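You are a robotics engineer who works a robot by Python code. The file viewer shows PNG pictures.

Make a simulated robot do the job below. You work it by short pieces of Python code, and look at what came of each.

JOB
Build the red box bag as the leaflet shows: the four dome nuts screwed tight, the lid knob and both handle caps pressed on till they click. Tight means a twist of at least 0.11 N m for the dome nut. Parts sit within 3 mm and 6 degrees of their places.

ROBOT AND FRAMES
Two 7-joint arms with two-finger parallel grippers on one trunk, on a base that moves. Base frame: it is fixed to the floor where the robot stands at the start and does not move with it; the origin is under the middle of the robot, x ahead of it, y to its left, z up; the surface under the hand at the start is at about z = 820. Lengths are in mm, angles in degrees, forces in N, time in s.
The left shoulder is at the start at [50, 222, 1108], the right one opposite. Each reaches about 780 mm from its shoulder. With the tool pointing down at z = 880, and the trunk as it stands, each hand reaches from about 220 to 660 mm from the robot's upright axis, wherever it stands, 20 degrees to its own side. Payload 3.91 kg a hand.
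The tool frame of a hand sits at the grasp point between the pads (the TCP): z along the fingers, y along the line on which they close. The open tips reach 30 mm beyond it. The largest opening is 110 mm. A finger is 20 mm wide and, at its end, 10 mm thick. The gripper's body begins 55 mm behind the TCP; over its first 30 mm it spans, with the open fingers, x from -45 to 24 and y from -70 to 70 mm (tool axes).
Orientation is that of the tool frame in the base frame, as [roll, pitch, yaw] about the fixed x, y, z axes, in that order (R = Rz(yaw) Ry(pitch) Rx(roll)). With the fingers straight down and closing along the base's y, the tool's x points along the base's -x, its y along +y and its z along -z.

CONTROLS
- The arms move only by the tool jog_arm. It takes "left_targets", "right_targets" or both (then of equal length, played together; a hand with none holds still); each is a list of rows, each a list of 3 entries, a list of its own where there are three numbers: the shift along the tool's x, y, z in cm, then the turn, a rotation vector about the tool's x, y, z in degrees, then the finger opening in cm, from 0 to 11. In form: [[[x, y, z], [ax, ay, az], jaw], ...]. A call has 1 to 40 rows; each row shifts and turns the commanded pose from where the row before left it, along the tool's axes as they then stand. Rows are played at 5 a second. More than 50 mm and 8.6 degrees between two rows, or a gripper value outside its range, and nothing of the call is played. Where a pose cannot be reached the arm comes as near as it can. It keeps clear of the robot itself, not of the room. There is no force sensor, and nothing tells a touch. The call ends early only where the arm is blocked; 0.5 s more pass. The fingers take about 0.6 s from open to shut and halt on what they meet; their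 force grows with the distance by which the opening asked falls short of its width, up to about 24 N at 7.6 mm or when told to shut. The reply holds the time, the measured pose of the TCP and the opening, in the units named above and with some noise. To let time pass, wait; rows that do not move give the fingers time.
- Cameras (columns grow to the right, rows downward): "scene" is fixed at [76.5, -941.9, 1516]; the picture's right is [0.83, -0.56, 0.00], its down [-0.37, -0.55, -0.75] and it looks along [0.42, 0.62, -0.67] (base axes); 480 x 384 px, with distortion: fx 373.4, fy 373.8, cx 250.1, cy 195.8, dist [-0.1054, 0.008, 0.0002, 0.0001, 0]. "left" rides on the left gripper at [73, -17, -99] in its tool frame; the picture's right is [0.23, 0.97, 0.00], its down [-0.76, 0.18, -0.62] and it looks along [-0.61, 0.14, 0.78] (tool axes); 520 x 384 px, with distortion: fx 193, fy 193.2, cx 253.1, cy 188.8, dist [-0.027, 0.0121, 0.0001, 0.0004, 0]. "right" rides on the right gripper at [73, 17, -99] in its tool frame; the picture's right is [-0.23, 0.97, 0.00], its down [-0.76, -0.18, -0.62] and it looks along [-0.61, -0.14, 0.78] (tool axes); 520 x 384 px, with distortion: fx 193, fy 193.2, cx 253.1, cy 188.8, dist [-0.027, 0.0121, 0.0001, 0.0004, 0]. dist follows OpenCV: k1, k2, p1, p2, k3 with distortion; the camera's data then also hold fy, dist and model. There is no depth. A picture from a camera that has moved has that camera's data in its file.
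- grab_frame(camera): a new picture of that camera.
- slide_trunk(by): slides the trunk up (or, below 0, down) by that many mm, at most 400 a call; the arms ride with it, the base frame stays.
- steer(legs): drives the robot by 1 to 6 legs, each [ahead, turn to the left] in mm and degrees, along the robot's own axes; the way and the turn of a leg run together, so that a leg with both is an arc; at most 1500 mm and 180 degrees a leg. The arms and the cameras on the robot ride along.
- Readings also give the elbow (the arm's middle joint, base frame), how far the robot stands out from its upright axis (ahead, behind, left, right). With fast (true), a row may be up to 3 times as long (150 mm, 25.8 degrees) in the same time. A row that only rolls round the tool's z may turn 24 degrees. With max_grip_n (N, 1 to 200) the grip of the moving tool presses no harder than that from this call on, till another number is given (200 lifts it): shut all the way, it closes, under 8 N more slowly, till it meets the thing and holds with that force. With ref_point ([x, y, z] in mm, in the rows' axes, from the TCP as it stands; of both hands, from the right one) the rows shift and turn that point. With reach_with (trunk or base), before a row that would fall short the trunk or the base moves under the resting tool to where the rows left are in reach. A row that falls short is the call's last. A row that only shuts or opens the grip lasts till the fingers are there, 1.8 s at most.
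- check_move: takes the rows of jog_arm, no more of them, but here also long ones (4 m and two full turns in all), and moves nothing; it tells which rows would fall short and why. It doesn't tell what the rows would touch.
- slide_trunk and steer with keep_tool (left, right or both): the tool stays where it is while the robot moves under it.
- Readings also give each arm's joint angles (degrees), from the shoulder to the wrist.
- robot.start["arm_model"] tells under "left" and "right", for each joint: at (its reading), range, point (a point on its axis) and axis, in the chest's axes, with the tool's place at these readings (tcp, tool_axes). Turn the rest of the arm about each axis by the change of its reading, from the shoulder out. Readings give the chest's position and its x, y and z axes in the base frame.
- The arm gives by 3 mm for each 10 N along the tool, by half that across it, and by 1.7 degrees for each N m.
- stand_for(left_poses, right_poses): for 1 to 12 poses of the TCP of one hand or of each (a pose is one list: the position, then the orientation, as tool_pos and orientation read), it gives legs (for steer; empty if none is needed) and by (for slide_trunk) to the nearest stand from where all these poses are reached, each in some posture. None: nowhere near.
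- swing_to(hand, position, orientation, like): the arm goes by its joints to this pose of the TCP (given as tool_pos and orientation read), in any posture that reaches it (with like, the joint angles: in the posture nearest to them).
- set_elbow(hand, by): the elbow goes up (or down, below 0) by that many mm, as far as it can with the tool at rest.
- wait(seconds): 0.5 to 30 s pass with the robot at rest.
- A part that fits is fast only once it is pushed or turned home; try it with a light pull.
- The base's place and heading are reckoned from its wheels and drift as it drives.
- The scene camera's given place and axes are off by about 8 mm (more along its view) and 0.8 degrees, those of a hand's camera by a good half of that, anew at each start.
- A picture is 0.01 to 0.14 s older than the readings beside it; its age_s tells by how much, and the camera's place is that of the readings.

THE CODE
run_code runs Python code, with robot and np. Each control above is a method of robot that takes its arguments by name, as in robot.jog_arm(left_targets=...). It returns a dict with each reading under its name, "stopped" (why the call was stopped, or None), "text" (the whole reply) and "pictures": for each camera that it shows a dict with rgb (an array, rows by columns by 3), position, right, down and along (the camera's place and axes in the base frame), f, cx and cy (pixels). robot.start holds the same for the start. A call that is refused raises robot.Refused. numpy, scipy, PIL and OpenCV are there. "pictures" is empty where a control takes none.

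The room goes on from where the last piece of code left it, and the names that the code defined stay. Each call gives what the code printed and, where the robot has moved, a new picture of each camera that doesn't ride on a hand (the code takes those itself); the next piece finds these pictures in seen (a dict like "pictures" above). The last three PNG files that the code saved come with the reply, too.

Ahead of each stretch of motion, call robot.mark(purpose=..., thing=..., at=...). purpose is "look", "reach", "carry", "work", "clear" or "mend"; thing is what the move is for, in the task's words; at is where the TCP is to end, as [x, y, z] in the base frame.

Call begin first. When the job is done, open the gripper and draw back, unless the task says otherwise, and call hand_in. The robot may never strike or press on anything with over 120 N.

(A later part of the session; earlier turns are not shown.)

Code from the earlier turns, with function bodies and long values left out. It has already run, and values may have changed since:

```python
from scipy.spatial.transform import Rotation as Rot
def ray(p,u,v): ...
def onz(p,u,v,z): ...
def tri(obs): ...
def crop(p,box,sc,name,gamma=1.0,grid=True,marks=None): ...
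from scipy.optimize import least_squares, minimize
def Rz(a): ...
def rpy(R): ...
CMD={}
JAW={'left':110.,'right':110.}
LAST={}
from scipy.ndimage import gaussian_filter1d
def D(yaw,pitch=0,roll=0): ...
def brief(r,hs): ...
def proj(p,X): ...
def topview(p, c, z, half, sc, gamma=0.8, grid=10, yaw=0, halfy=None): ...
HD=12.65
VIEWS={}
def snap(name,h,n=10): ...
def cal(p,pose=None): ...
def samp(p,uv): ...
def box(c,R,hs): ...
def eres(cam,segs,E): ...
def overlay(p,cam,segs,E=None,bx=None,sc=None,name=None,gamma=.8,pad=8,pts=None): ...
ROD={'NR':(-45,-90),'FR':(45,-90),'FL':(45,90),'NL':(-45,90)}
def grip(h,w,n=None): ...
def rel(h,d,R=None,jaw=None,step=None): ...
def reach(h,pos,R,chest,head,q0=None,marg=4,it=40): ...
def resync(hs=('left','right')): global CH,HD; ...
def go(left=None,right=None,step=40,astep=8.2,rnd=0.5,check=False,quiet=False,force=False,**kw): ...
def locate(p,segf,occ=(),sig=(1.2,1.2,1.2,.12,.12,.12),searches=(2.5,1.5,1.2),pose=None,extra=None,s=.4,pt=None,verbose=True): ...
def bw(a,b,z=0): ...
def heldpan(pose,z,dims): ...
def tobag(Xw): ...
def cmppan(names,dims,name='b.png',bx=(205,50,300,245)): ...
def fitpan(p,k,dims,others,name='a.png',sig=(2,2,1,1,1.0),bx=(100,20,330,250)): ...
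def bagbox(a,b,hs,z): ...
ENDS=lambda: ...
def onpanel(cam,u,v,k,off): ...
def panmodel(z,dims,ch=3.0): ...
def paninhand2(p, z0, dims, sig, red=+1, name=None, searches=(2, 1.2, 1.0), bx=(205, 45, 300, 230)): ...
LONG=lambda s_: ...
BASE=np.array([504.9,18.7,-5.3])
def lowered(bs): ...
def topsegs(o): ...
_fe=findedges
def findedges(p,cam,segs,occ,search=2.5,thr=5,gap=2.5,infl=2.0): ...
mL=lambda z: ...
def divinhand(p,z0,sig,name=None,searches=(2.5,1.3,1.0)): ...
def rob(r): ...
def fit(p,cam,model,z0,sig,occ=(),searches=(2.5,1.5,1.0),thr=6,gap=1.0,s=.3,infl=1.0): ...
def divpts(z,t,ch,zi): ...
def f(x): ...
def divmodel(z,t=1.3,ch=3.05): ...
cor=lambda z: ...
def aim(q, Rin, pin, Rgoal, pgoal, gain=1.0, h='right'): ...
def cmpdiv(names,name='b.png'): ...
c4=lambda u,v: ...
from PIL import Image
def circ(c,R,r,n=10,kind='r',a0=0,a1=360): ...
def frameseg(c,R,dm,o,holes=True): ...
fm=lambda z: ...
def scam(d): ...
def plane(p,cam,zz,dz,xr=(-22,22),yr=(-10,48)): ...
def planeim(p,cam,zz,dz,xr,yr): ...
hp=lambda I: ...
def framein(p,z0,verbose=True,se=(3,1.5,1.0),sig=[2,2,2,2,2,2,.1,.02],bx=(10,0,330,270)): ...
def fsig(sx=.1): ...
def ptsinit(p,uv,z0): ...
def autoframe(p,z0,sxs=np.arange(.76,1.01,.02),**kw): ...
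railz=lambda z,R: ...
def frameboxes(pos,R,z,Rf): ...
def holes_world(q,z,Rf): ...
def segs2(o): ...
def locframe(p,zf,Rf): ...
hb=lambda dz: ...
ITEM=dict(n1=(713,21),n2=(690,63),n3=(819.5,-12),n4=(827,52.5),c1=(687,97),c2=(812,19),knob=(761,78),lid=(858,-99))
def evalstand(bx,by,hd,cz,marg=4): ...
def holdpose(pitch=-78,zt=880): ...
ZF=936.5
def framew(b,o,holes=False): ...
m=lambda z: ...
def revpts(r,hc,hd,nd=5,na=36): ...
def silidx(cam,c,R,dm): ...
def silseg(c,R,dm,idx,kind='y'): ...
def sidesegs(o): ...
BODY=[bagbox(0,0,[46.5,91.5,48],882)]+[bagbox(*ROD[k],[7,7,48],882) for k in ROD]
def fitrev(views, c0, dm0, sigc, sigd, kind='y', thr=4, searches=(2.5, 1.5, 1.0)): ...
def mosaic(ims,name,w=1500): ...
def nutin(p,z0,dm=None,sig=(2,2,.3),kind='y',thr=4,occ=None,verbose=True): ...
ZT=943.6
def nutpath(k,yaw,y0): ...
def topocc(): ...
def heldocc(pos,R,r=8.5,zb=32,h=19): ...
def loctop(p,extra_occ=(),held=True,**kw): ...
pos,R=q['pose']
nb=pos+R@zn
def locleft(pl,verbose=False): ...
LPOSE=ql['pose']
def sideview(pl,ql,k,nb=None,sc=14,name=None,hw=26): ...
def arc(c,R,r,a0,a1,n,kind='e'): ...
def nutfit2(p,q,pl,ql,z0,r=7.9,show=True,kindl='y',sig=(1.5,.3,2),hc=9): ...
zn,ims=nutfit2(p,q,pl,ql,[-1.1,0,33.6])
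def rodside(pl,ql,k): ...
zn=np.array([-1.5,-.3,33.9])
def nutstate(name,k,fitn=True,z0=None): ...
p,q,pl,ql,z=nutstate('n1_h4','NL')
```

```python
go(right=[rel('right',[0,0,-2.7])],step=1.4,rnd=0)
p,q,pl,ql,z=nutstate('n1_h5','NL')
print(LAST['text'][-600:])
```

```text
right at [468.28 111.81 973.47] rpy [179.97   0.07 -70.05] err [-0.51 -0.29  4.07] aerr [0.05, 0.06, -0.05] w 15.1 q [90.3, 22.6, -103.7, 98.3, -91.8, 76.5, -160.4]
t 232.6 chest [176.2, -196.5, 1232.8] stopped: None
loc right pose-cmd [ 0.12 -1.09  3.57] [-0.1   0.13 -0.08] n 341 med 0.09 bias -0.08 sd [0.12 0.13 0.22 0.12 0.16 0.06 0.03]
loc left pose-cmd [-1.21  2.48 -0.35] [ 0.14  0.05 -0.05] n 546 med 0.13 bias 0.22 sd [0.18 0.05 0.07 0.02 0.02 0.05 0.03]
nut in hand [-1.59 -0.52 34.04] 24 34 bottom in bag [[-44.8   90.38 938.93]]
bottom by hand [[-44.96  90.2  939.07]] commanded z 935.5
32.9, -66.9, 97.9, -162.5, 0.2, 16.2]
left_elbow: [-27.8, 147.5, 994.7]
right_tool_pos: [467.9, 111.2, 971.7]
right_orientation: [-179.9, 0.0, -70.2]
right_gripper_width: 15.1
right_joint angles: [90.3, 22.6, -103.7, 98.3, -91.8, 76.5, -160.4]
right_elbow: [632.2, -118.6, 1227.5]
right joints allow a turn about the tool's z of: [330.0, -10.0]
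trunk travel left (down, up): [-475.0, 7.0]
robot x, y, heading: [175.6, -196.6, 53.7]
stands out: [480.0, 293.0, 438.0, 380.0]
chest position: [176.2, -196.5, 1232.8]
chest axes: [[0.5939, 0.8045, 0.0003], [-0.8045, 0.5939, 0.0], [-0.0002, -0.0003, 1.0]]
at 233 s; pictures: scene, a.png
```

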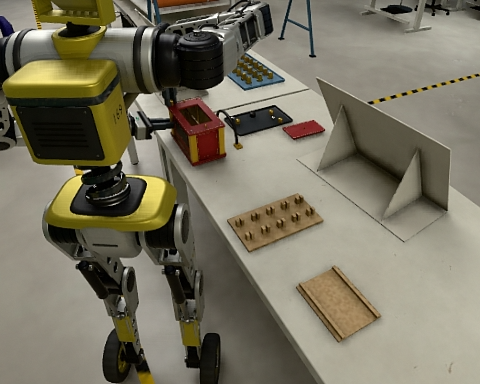

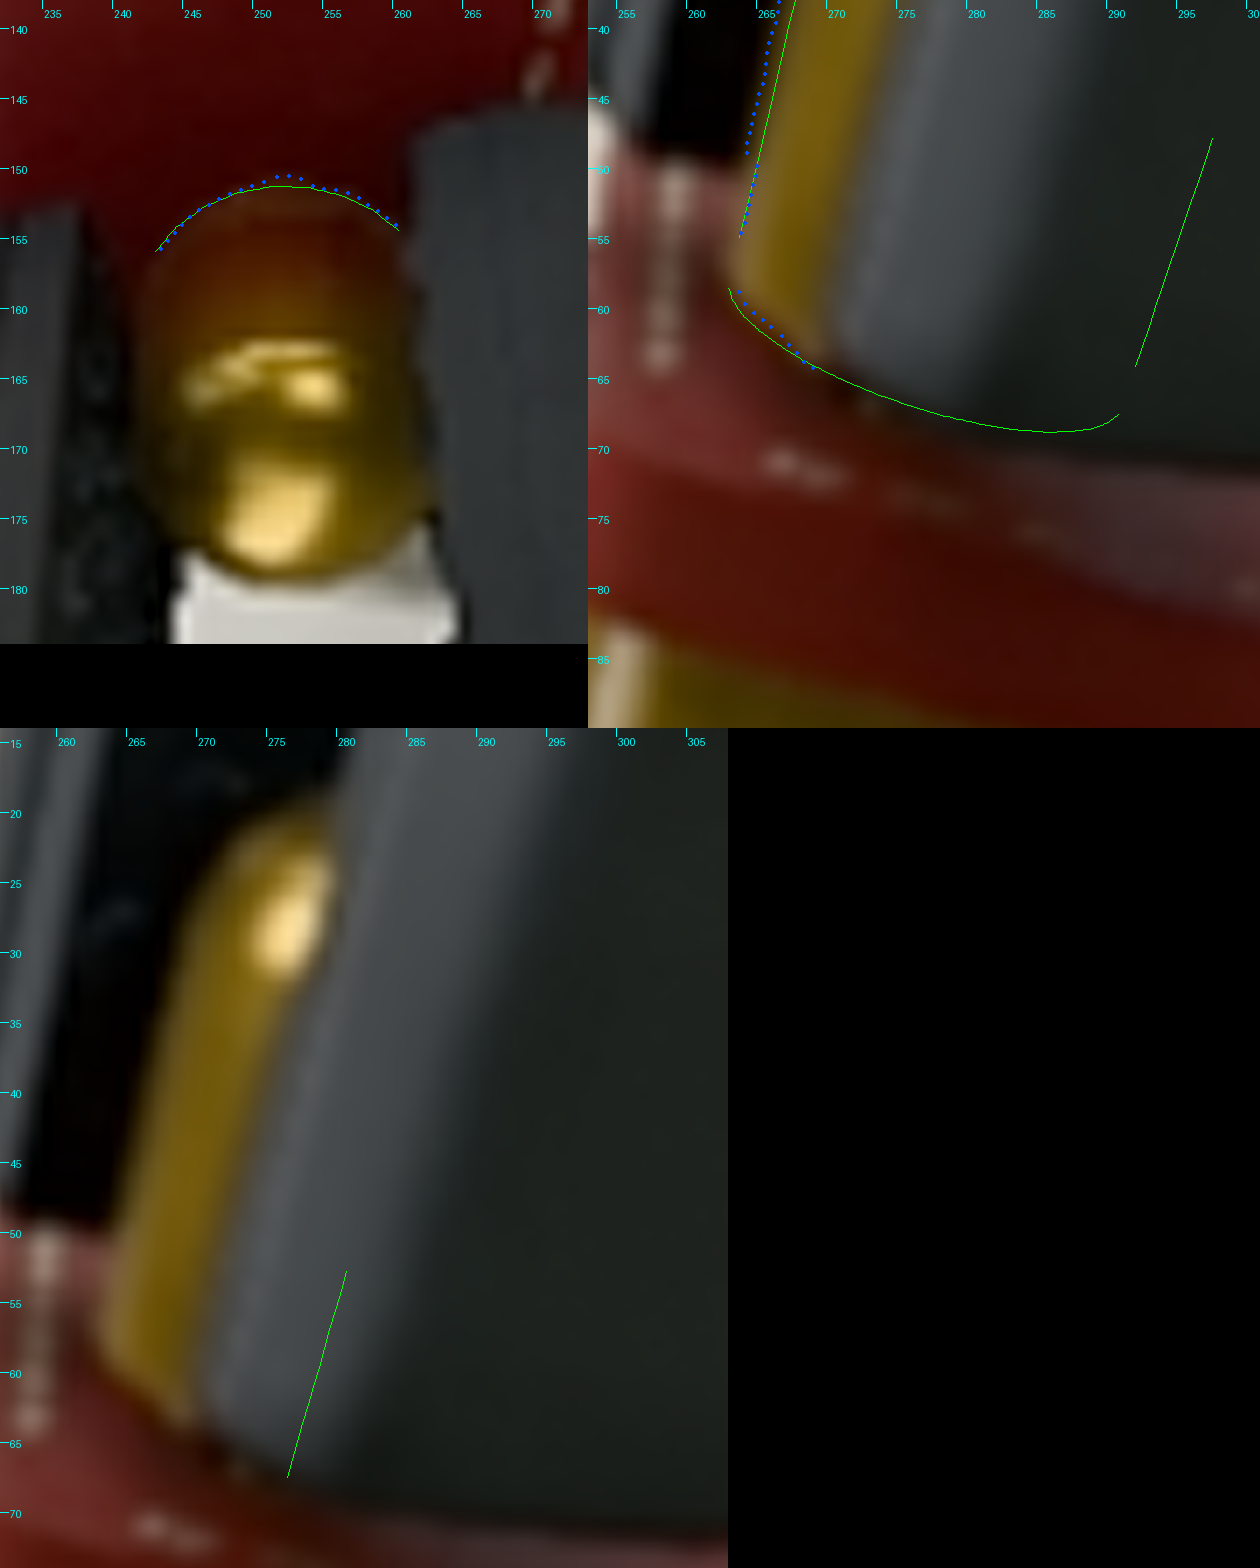

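```python
def turn(deg,ref,h='right',stepdeg=23.5,jaw=None,verbose=True):
    n=int(np.ceil(abs(deg)/stepdeg));j=(JAW[h] if jaw is None else jaw)
    rows=[[[0,0,0],[0,0,deg/n],j/10]]*n;kw={} if ref is None else dict(ref_point=[float(ref[0]),float(ref[1]),0.])
    r=robot.jog_arm(**{h+'_targets':rows},**kw);LAST.update(r);JAW[h]=j
    pos,R=CMD[h];Rn=R@Rz(deg);v=np.zeros(3) if ref is None else np.array([ref[0],ref[1],0.]);CMD[h]=(pos+R@v-Rn@v,Rn)
    if verbose: brief(r,[h])
    if r['stopped'] or 'out of reach' in r['text']: print(r['text']);resync((h,));raise RuntimeError('turn ended early')
    return r
robot.mark(purpose='work',thing='dome nut',at=bw(*ROD['NL'],970).round(0).tolist())
turn(160,zn)
p,q,pl,ql,z=nutstate('n1_t1','NL')
```

```text
right at [467.56 112.8  973.5 ] rpy [-179.77    0.49  130.1 ] err [-0.27 -2.15  4.1 ] aerr [-0.53, -0.14, 0.1] w 15.1 q [88.4, 22.3, -101.7, 97.4, -92.9, 78.5, -0.9]
t 234.5 chest [176.1, -197.3, 1233.9] stopped: None
loc right pose-cmd [-0.82 -1.98  2.61] [-0.48 -0.12  0.  ] n 11 med 0.01 bias 0.01 sd [0.39 0.5  0.89 0.1  0.1  0.16 0.2 ]
loc left pose-cmd [-1.19  2.42 -0.32] [ 0.07  0.1  -0.  ] n 542 med 0.12 bias 0.21 sd [0.17 0.05 0.07 0.02 0.02 0.05 0.03]
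nut in hand [-1.29 -0.04 33.1 ] 23 13 bottom in bag [[-45.62  89.36 938.92]]
bottom by hand [[-45.65  89.01 938.12]] commanded z 935.5
at 234 s; pictures: scene, a.png
```

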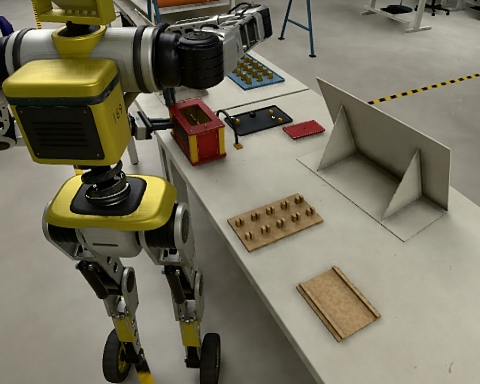

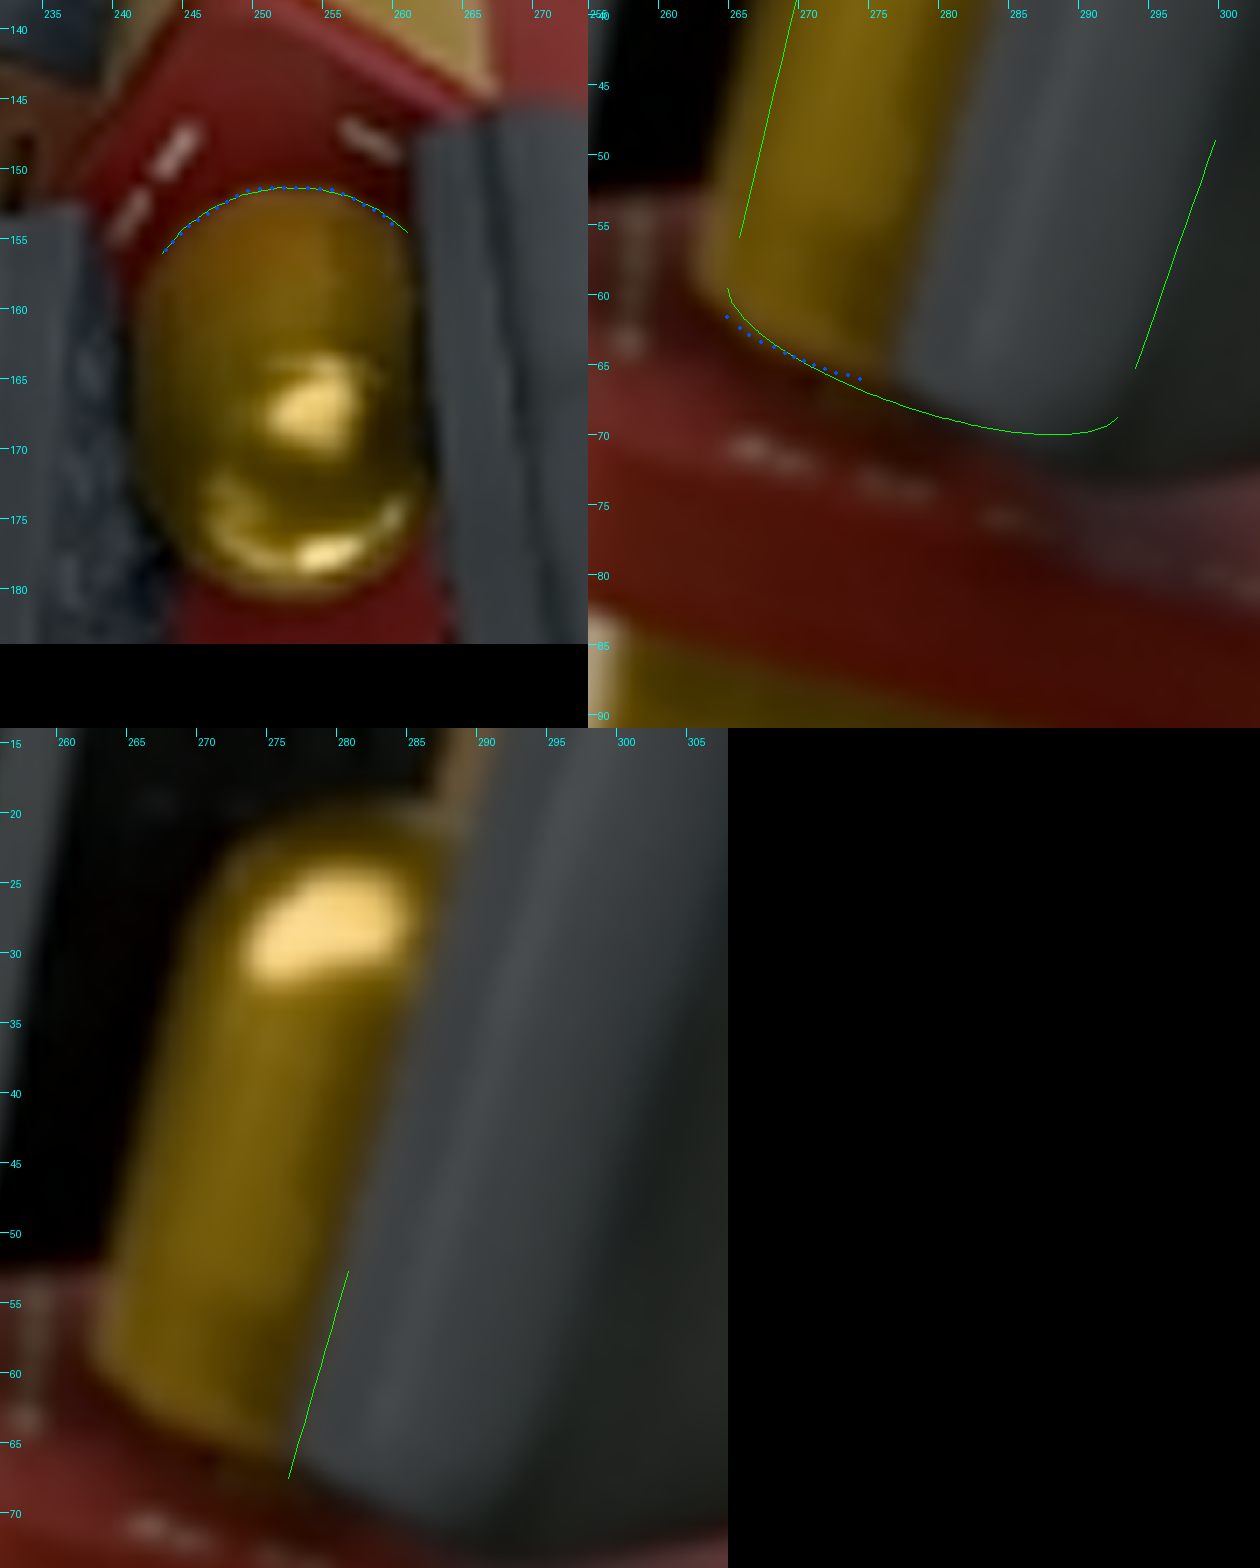

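```python
A_,B_=VIEWS['n1_h5'],VIEWS['n1_t1']
for nm in ('n_L4','n_L5','n_L6','n1_h4L','n1_h5L','n1_t1L'): v=VIEWS[nm];print(nm,v['meas'][0].round(2),rpy(v['meas'][1]).round(2),v['read'][0])
print(A_['meas'][0],A_['read'][0],B_['meas'][0],B_['read'][0],B_['cmd'][0])
for key in ('meas','read'):
    (P1,R1_),(P2,R2_)=A_[key],B_[key]
    M=(R1_-R2_)[:2];print(key,np.linalg.solve(M[:,:2],(P2-P1)[:2]-M[:,2]*34))
def dometop(pl,ql,k,z0,kind='y'):
    # height of the nut's bottom from its free outline in the side view
    dm=[7.9,11.3,7.35];c=bw(*ROD[k],z0);idx=silidx(ql,c,np.eye(3),dm)
    return c,dm,idx
a=VIEWS['n1_h5L'];b=VIEWS['n1_t1L']
for u in (272,274,276):
    vs=np.arange(12,32,.1);out=[]
    for v_ in (a,b):
        g=samp(v_,np.c_[np.full(len(vs),u),vs])@[.5,.5,-1];d=np.gradient(gaussian_filter1d(g,4));out.append(vs[d.argmax()])
    print(u,np.round(out,1))
for u in (266,268):
    vs=np.arange(55,70,.1);out=[]
    for v_ in (a,b):
        g=samp(v_,np.c_[np.full(len(vs),u),vs])@[0,1,0];d=np.gradient(gaussian_filter1d(g,4));out.append(vs[d.argmin()])
    print(u,np.round(out,1))
print(proj(ql,[bw(-45,90,z_) for z_ in (936.5,937.5,957,958)]))
```

```text
n_L4 [436.25 112.95 881.57] [-179.73  -78.05   -5.75] [435.1 112.5 879.9]
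n_L5 [436.29 112.92 881.51] [-179.8   -78.08   -5.69] [435.1 112.5 879.9]
n_L6 [436.28 112.94 881.6 ] [-179.72  -78.07   -5.76] [435.1 112.5 879.9]
n1_h4L [436.26 112.98 881.57] [-179.66  -78.05   -5.82] [435.1 112.6 879.9]
n1_h5L [436.27 112.96 881.55] [-179.5   -78.05   -5.95] [435.1 112.5 879.9]
n1_t1L [436.31 112.71 881.52] [-179.88  -78.01   -5.53] [435.1 112.3 879.9]
[468.28 111.81 973.47] [467.9 111.2 971.7] [467.56 112.8  973.5 ] [466.5 110.4 972.4] [467.82 114.95 969.4 ]
meas [-0.44  0.1 ]
read [0.12 0.89]
272 [22.5 22.9]
274 [20.8 22.1]
276 [21.2 22.5]
266 [61.2 62.4]
268 [63.4 63.5]
[[276.6   67.6 ]
 [277.17  65.62]
 [290.29  20.28]
 [291.08  17.55]]
at 234 s; pictures: none, as the robot has not moved
```

```python
pc_,Rc=CMD['right']
go(right=[(pc_+[.6,-1.8,0],Rc@Rz(8),None)],rnd=0,quiet=True)
turn(158,(-.4,0))
def lag(p): return np.degrees(Rot.from_matrix(p['meas'][1]@p['cmd'][1].T).as_rotvec()).round(2),(p['meas'][0]-p['cmd'][0]).round(2)
def look2(name,k,sc=12,n=16):
    p=snap(name,'right',n);pl=snap(name+'L','left',n);print(name,lag(p),'left',pl['meas'][0].round(2));return p,pl
p,pl=look2('n1_t2','NL');ql=locleft(pl)
mosaic([sideview(VIEWS[v],ql,'NL',sc=9) for v in ('n1_h5L','n1_t1L','n1_t2L')]+[crop(p,(150,60,350,230),5,None,.8)],'a.png')
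```

```text
right at [468.49 111.09 972.04] rpy [179.89   0.13 -36.05] err [-0.47 -1.49  2.64] aerr [-0.01, 0.17, -0.05] w 15.0 q [85.6, 23.4, -98.0, 98.2, -95.4, 80.9, 165.0]
t 237.0 chest [177.3, -196.3, 1231.5] stopped: None
n1_t2 (array([-0.01,  0.17, -0.05]), array([-0.47, -1.49,  2.64])) left [436.22 112.86 881.54]
at 237 s; pictures: scene, a.png
```

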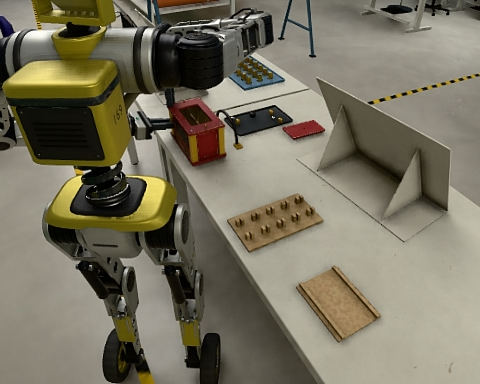

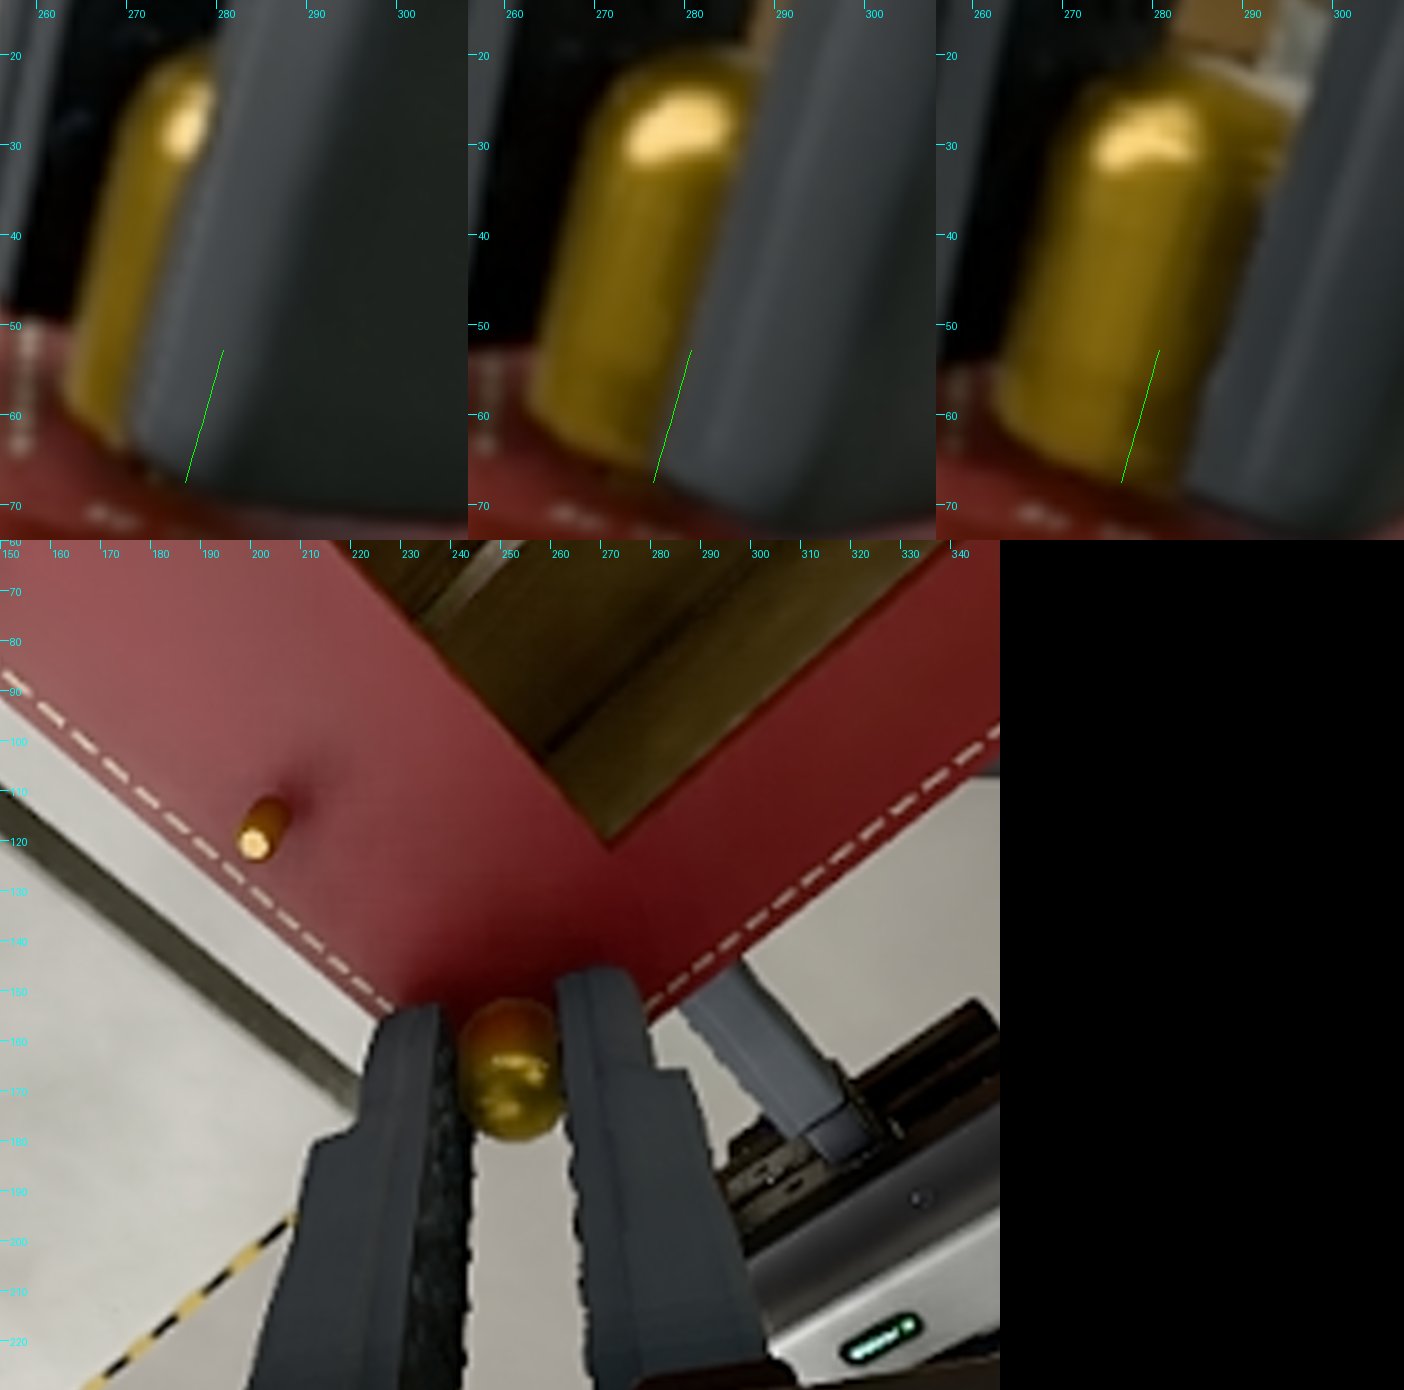

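```python
def stroke(deg=330,shift=(0,0,0),back=None,opening=24):
    back=deg if back is None else back;h='right';pos,R=CMD[h];o=opening/10
    n=int(np.ceil(back/23.8));m=int(np.ceil(deg/23.8));sh=np.array(shift,float)
    rows=[[[0,0,0],[0,0,0],o]]
    if np.abs(sh).max()>0:
        rows+=[[(R.T@sh/10).tolist(),[0,0,-8],o]];b2=back-8
    else: b2=back
    n=int(np.ceil(b2/23.8))
    rows+=[[[0,0,0],[0,0,-b2/n],o]]*n+[[[0,0,0],[0,0,0],0]]+[[[0,0,0],[0,0,deg/m],0]]*m
    r=robot.jog_arm(right_targets=rows);LAST.update(r);JAW[h]=0;CMD[h]=(pos+sh,R@Rz(deg-back));brief(r,[h])
    if r['stopped'] or 'out of reach' in r['text']: print(r['text']);resync((h,));raise RuntimeError('stroke ended early')
def vshift(a,b,bx):
    # vertical image shift of a patch from picture a to b
    us,vs=np.meshgrid(np.arange(bx[0],bx[2],.5),np.arange(bx[1],bx[3],.5));uv=np.c_[us.ravel(),vs.ravel()];A=samp(a,uv)
    f=lambda d:((samp(b,uv+d[:2])*d[2])-A).ravel()
    s_=least_squares(f,[0,.5,1],loss='soft_l1',f_scale=5);return s_.x.round(2)
stroke(330,shift=(-.3,-.8,.5))
p,pl=look2('n1_t3','NL')
print(vshift(VIEWS['n1_t2L'],pl,(268,17,288,36)),vshift(VIEWS['n1_t2L'],pl,(262,56,280,69)))
mosaic([sideview(VIEWS[v],ql,'NL',sc=9) for v in ('n1_t1L','n1_t2L','n1_t3L')]+[crop(p,(150,60,350,230),5,None,.8)],'a.png')
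```

```text
right at [468.51 111.49 968.58] rpy [-179.99   -0.02  -36.04] err [-0.14 -0.29 -1.32] aerr [-0.0, -0.02, -0.04] w 15.2 q [86.1, 23.4, -98.6, 98.4, -95.3, 80.5, 165.3]
t 245.0 chest [177.2, -196.3, 1230.6] stopped: None
n1_t3 (array([-0.  , -0.02, -0.04]), array([-0.14, -0.29, -1.32])) left [436.23 113.01 881.57]
[0.1  1.78 1.01] [0.41 1.45 1.03]
at 245 s; pictures: scene, a.png
```

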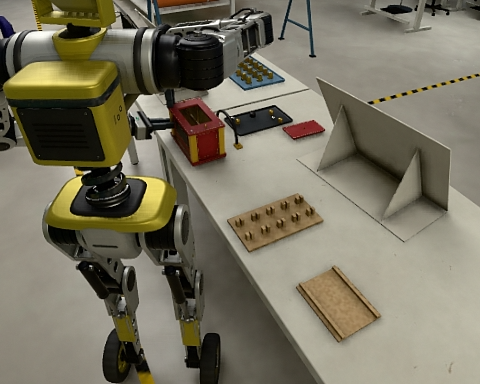

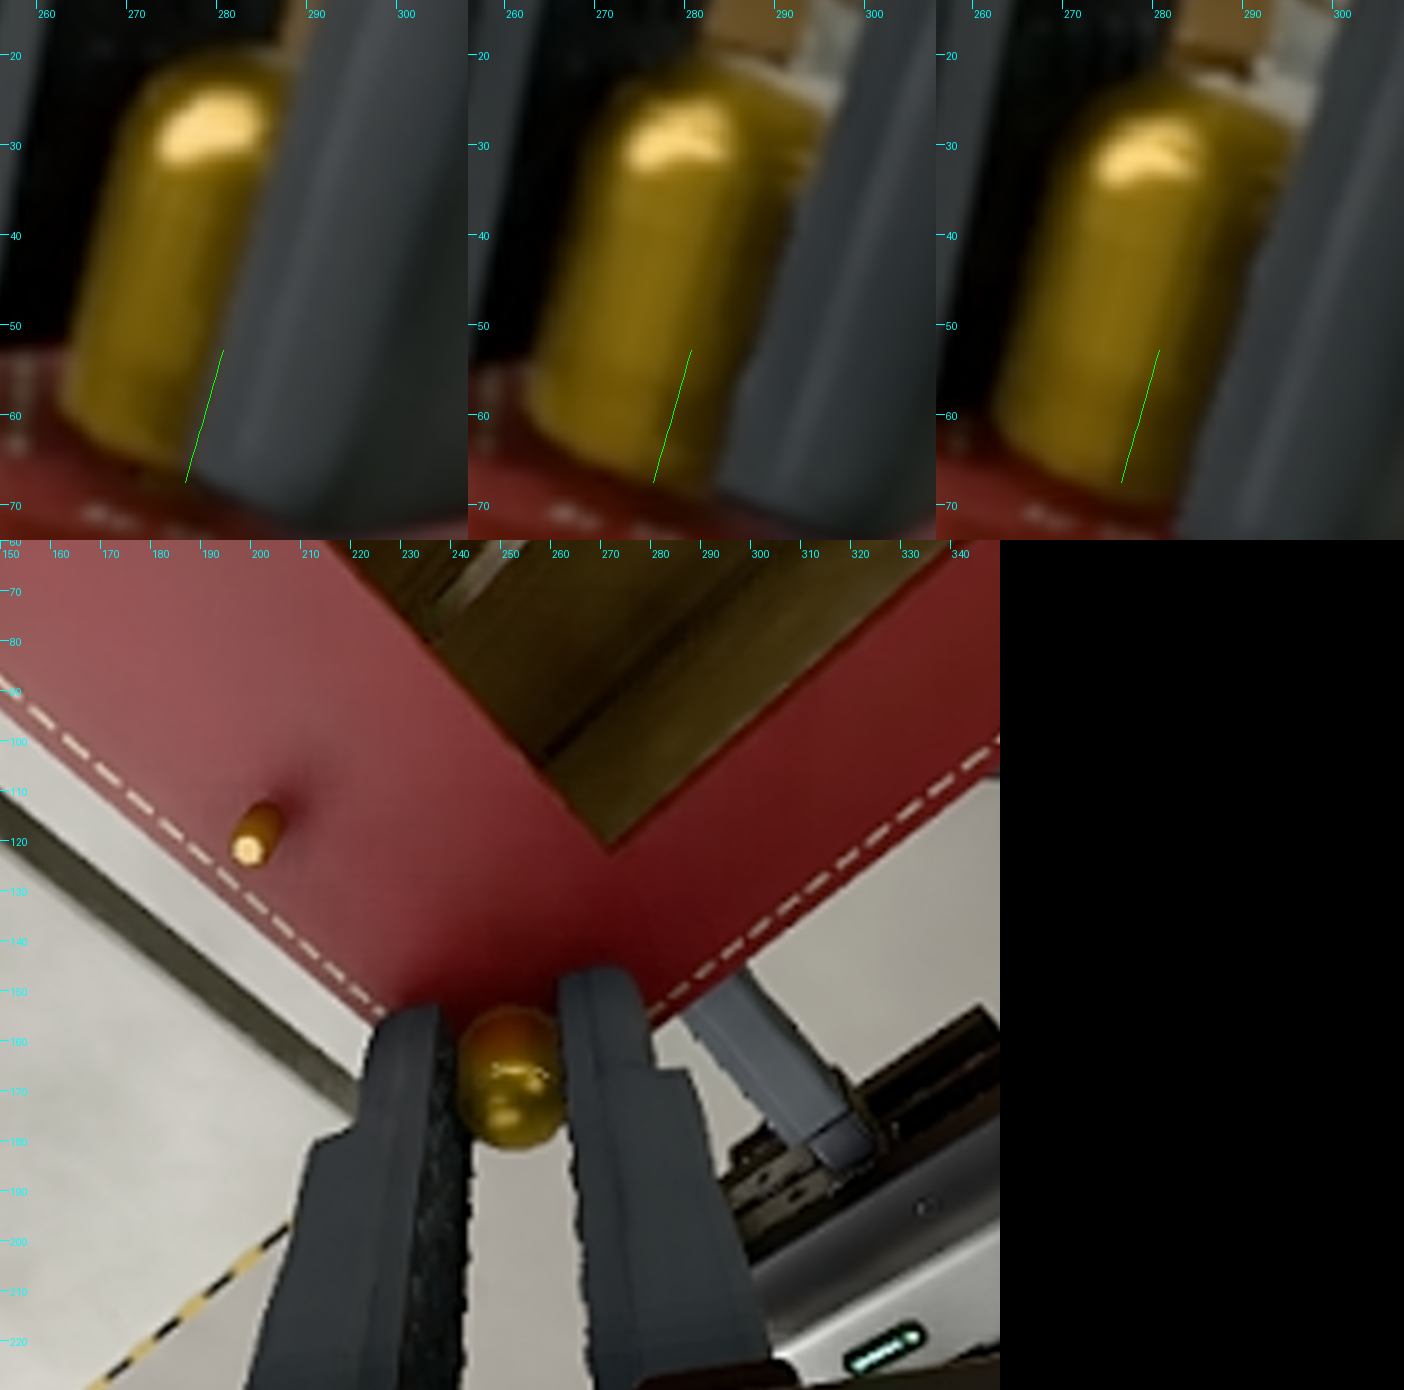

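```python
stroke(330,shift=(0,0,1.0))
p,pl=look2('n1_t4','NL')
print(vshift(VIEWS['n1_t3L'],pl,(268,19,288,38)),vshift(VIEWS['n1_t3L'],pl,(262,57,280,70)))
mosaic([sideview(VIEWS[v],ql,'NL',sc=9) for v in ('n1_t2L','n1_t3L','n1_t4L')]+[crop(p,(150,60,350,230),5,None,.8)],'a.png')
```

```text
right at [468.99 111.51 972.45] rpy [-179.96    0.03  -35.95] err [ 0.33 -0.26  1.55] aerr [0.05, -0.0, 0.05] w 15.0 q [84.8, 23.5, -97.6, 98.2, -96.2, 81.1, 165.0]
t 252.5 chest [176.2, -197.3, 1235.5] stopped: None
n1_t4 (array([ 0.05, -0.  ,  0.05]), array([ 0.33, -0.26,  1.55])) left [436.28 113.08 881.52]
[-0.    1.12  1.02] [-0.62  0.11  0.96]
at 253 s; pictures: scene, a.png
```

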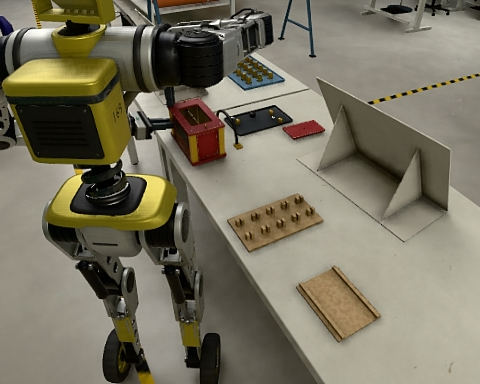

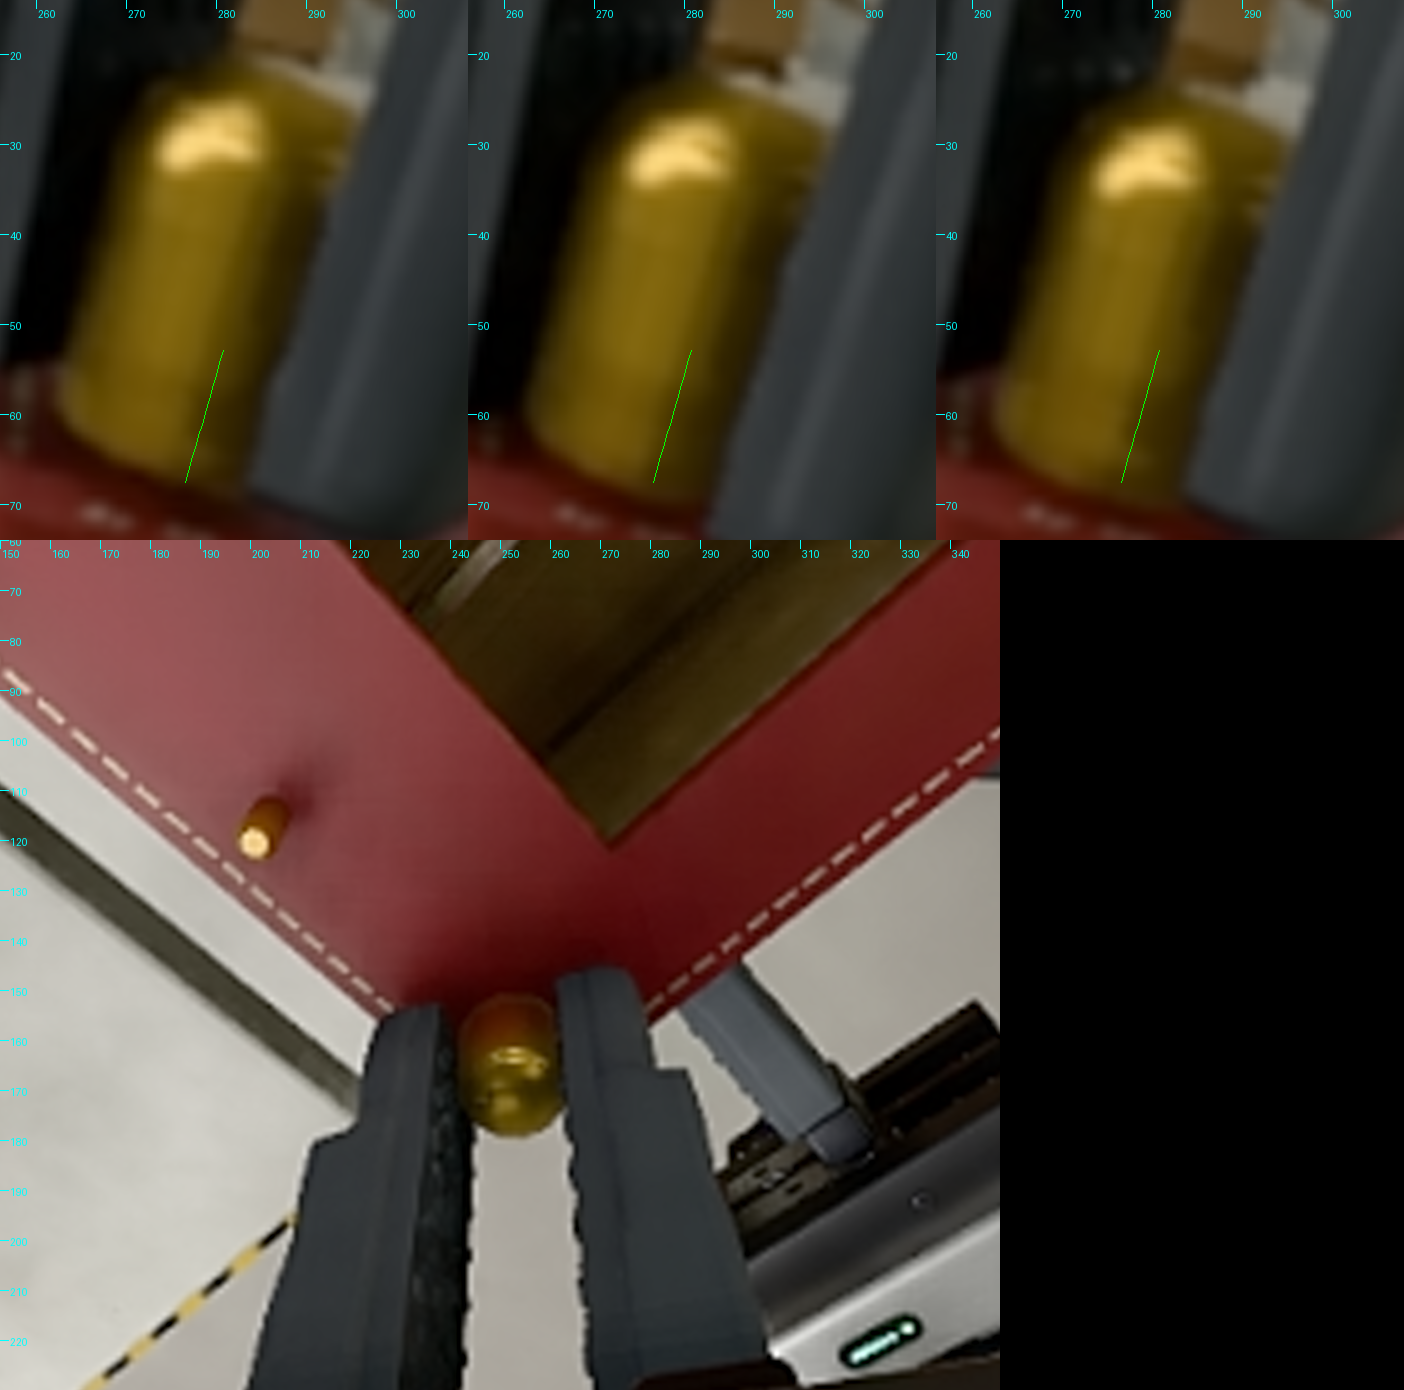

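```python
turn(4,None,stepdeg=1.0)
p,pl=look2('n1_t5','NL')
print(vshift(VIEWS['n1_t4L'],pl,(268,19,288,38)),vshift(VIEWS['n1_t4L'],pl,(300,40,420,120)),vshift(VIEWS['n1_t3L'],VIEWS['n1_t4L'],(320,60,420,120)))
for v in ('n1_t2','n1_t3','n1_t4','n1_t5'):
    q=loctop(VIEWS[v])
```

```text
right at [468.87 111.   970.41] rpy [-180.      0.09  -39.69] err [ 0.21 -0.77 -0.49] aerr [0.06, 0.07, 0.31] w 15.0 q [84.7, 23.5, -97.4, 98.1, -96.3, 81.2, 168.7]
t 253.6 chest [176.2, -197.4, 1235.5] stopped: None
n1_t5 (array([0.06, 0.07, 0.31]), array([ 0.21, -0.77, -0.49])) left [436.24 113.07 881.39]
[-0.49  0.19  0.99] [ 0.09 -0.12  1.01] [-0.22  0.14  1.  ]
loc right pose-cmd [-0.3  -1.01  0.94] [ 0.06 -0.22  0.01] n 371 med 0.11 bias -0.47 sd [0.1  0.07 0.14 0.09 0.11 0.05 0.03]
loc right pose-cmd [-0.26 -0.25 -2.18] [ 0.09 -0.33  0.02] n 374 med 0.11 bias -0.49 sd [0.09 0.07 0.14 0.09 0.11 0.05 0.03]
loc right pose-cmd [-0.02 -0.18 -0.72] [ 0.05 -0.31  0.15] n 375 med 0.09 bias -0.45 sd [0.1  0.07 0.13 0.08 0.11 0.05 0.03]
loc right pose-cmd [-0.14  0.08 -1.2 ] [ 0.06 -0.17  0.51] n 366 med 0.1 bias -0.5 sd [0.1  0.07 0.13 0.09 0.11 0.05 0.03]
at 254 s; pictures: scene
```

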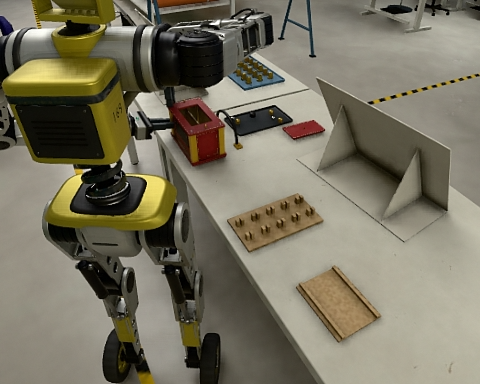

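```python
NUTON=['NL']
pA=VIEWS['n1_h'];cA=cal(pA,pA['meas']);pB=VIEWS['n_R1'];cB=cal(pB,pB['meas']);pC=VIEWS['t_h7'];cC=cal(pC,pC['meas'])
print('holes',tri([(cA,389,146),(cB,318.7,12)]),onz(cB,318.7,12,823),onz(cC,315,159,823))
h0=np.array([614.5,-60.6,823]);h1=np.array([630,118,823]);u=(h1-h0)/np.linalg.norm(h1-h0);nrm=np.cross(u,[0,0,1])
def onplane(cam,uv,P0,n):
    d=np.array(ray(cam,*uv));d=d[1] if d.ndim>1 else d;o=np.array(cam['position']);return o+d*((P0-o)@n)/(d@n)
for uv in [(383,0),(405,40),(424,80),(431,110),(426,140),(412,150),(398,143),(386,135)]: print(uv,onplane(cA,uv,h0,nrm).round(1))
for uv in [(318,26),(322,45),(314,85),(303,118),(293,142)]: print(uv,onplane(cB,uv,h0,nrm).round(1))
crop(VIEWS['n_L3'],(280,0,400,60),10,'a.png',.8)
```

```text
holes (array([631.85, 119.  , 821.94]), [0.6716192781412095, 0.671619278141179]) [630.97 118.54 823.  ] [615.7  -60.51 823.  ]
(383, 0) [619.9   1.9 887.8]
(405, 40) [621.2  17.1 892.7]
(424, 80) [622.7  34.3 896.2]
(431, 110) [624.2  50.7 894.4]
(426, 140) [626.5  78.  881.2]
(412, 150) [628.6 102.3 858.2]
(398, 143) [629.1 107.2 838.7]
(386, 135) [629.2 108.4 820.2]
(318, 26) [629.  106.  842.9]
(322, 45) [627.6  90.8 879.4]
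(314, 85) [625.   60.8 898.2]
(303, 118) [622.5  31.3 901.8]
(293, 142) [620.1   3.7 898.2]
at 254 s; pictures: a.png
```

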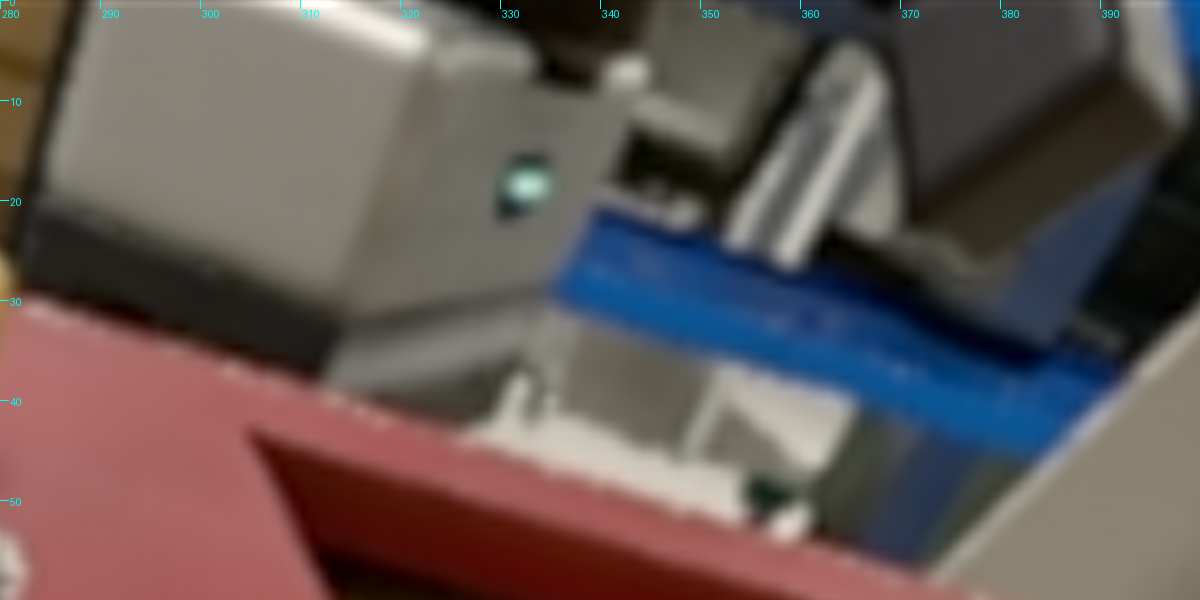

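```python
im=topview(cA,(760,40),827,110,5,gamma=.6,grid=20)
im2=topview(cB,(760,40),827,110,5,gamma=.6,grid=20)
Image.fromarray(np.hstack([im[:,200:950],im2[:,200:950]])).save('a.png')
print([onz(cA,*uv,828).round(1) for uv in [(276,50),(358,166),(126,209)]],[onz(cB,*uv,828).round(1) for uv in [(304,133),(349,21),(511,69),(428,161)]])
```

```text
[array([653.1,  -9.7, 828. ]), array([662.6, 112.3, 828. ]), array([864.2, -29.4, 828. ])] [array([652.1, -10.2, 828. ]), array([663.9, 115.4, 828. ]), array([872.9,  97.6, 828. ]), array([863.3, -28.5, 828. ])]
at 254 s; pictures: a.png
```

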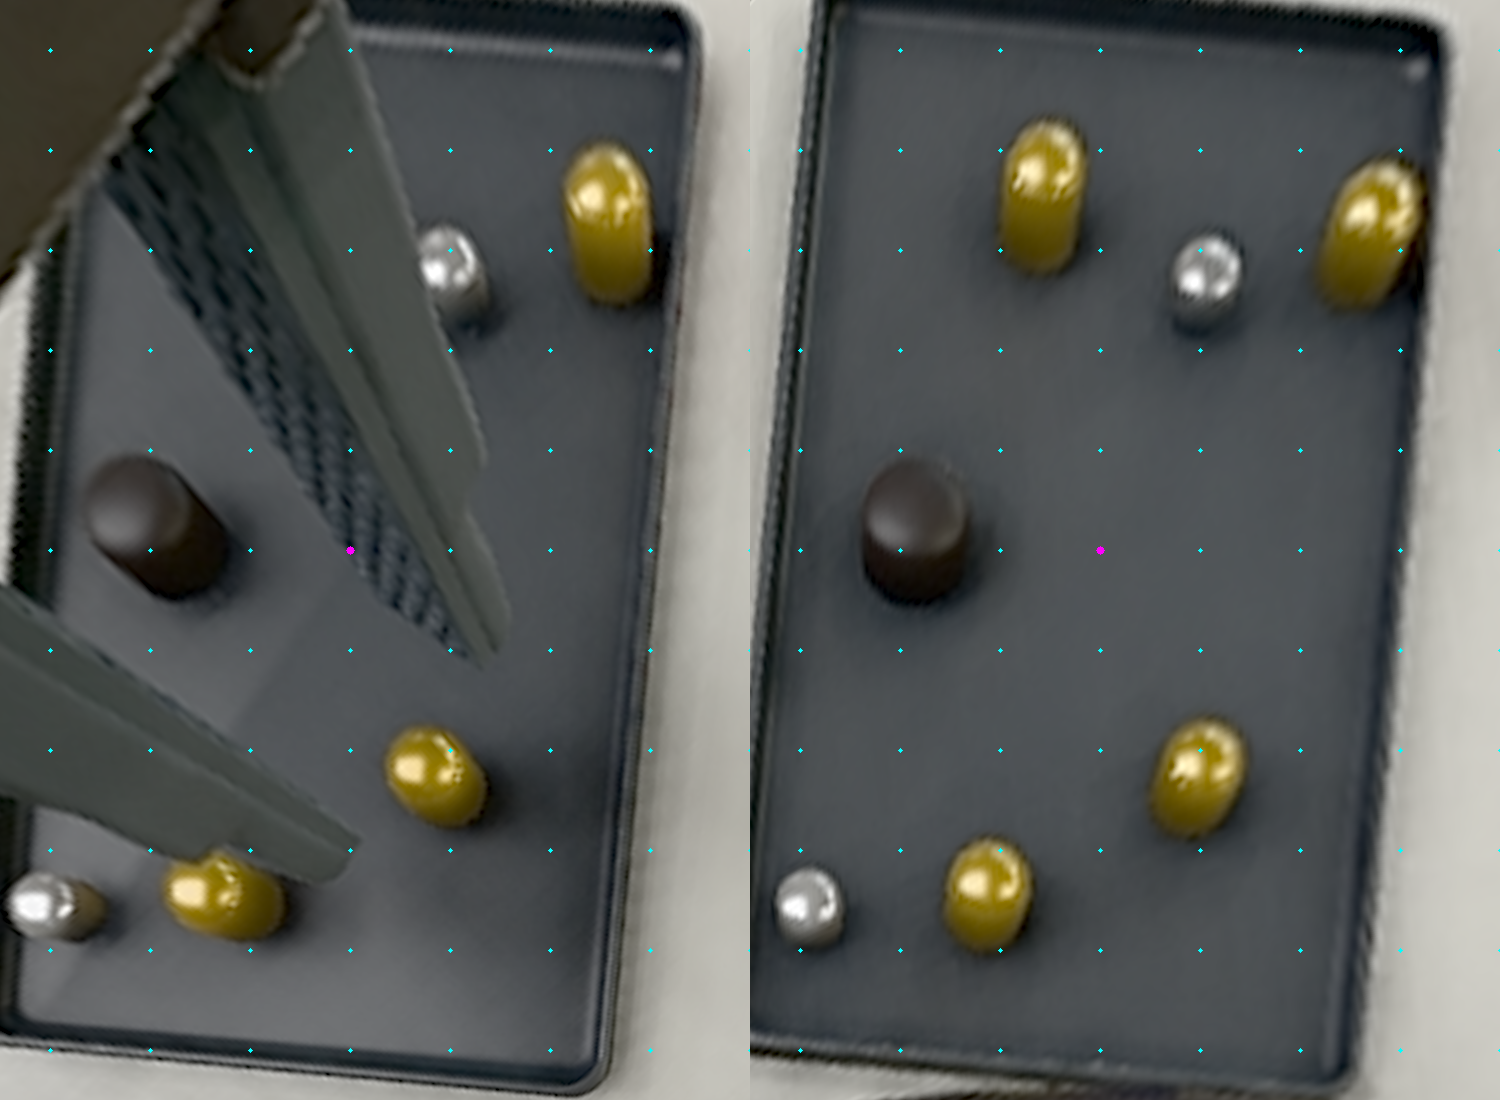

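```python
def yawof(R): return np.degrees(np.arctan2(R[1,0],R[0,0]))
def totray(item,yaw,zh=880,jaw=26,dry=False,over=985):
    c,Rc=CMD['right'];y0=yawof(Rc);y0=y0-360 if y0>150 else y0;t=np.array([*ITEM[item],zh])
    f=lambda a:np.r_[c[:2]+(t[:2]-c[:2])*a]
    xa=np.clip((650-c[0])/(t[0]-c[0]),.35,.85)
    w=[(np.r_[c[:2],1000],D(y0+(yaw-y0)*.18),jaw,18),(np.r_[f(xa*.55),1002],D(y0+(yaw-y0)*.45),jaw),(np.r_[f(xa),over],D(y0+(yaw-y0)*.72),jaw),(np.r_[f(.97),930],D(y0+(yaw-y0)*.95),jaw,30),(t,D(yaw),jaw,22)]
    q_=LAST['right_joint angles']
    for a in w:
        e,q_,el=reach('right',a[0],a[1],np.array(LAST['chest position']),HD,q0=q_);print(round(e,1),q_.round(),el.round(),end=' | ')
    print();return w
w=totray('n2',210)
robot.mark(purpose='clear',thing='dome nut',at=[469,112,1000])
grip('right',26)
robot.mark(purpose='reach',thing='dome nut',at=[*np.round(ITEM['n2']),856])
go(right=w,astep=21,fast=True,force=True)
p=snap('n2_h','right')
ZN=822.0
def nutonly(p,z0,sig=(3,3,.05),r=7.9):
    # nut by its chroma outline; same bias as in the first one
    return nutin(p,z0,sig=sig)
cw=cal(p,p['meas']);zt=((np.array([*ITEM['n2'],823.6])-p['meas'][0])@p['meas'][1])
zn2,I=nutin(p,zt,sig=(3,3,.05));I.save('a.png');print(zt)
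crop(p,(0,0,520,384),2.4,'b.png',gamma=.8)
```

```text
0.0 [ 88.  24. -97.  99. -92.  83. 124.] [ 632. -123. 1226.] | 0.2 [ 90.  36. -98.  96. -91.  82.  41.] [ 663. -181. 1231.] | 0.2 [ 88.  42. -99.  87. -91.  80. -41.] [ 673. -212. 1225.] | 0.0 [  83.   42. -101.   79.  -92.   74. -106.] [ 671. -212. 1202.] | 0.1 [  78.   40. -102.   73.  -94.   68. -121.] [ 665. -203. 1179.] | 
right at [469.84 109.42 970.84] rpy [179.99   0.19 -39.71] err [ 1.18 -2.35 -0.06] aerr [0.12, 0.15, 0.29] w 26.1 q [84.6, 23.7, -97.4, 98.4, -96.3, 81.2, 168.8]
t 254.8 chest [176.1, -197.6, 1235.5] stopped: None
right at [689.22  62.42 878.6 ] rpy [ 179.79    0.13 -149.98] err [-0.41 -0.35 -1.4 ] aerr [0.24, -0.01, 0.02] w 26.1 q [76.4, 40.5, -100.4, 74.3, -95.1, 68.5, -120.7]
t 258.4 chest [176.1, -196.6, 1234.6] stopped: None
in hand [-0.49 -0.07 55.  ] 87 0.11
[-0.41 -0.1  55.  ]
at 258 s; pictures: scene, a.png, b.png
```

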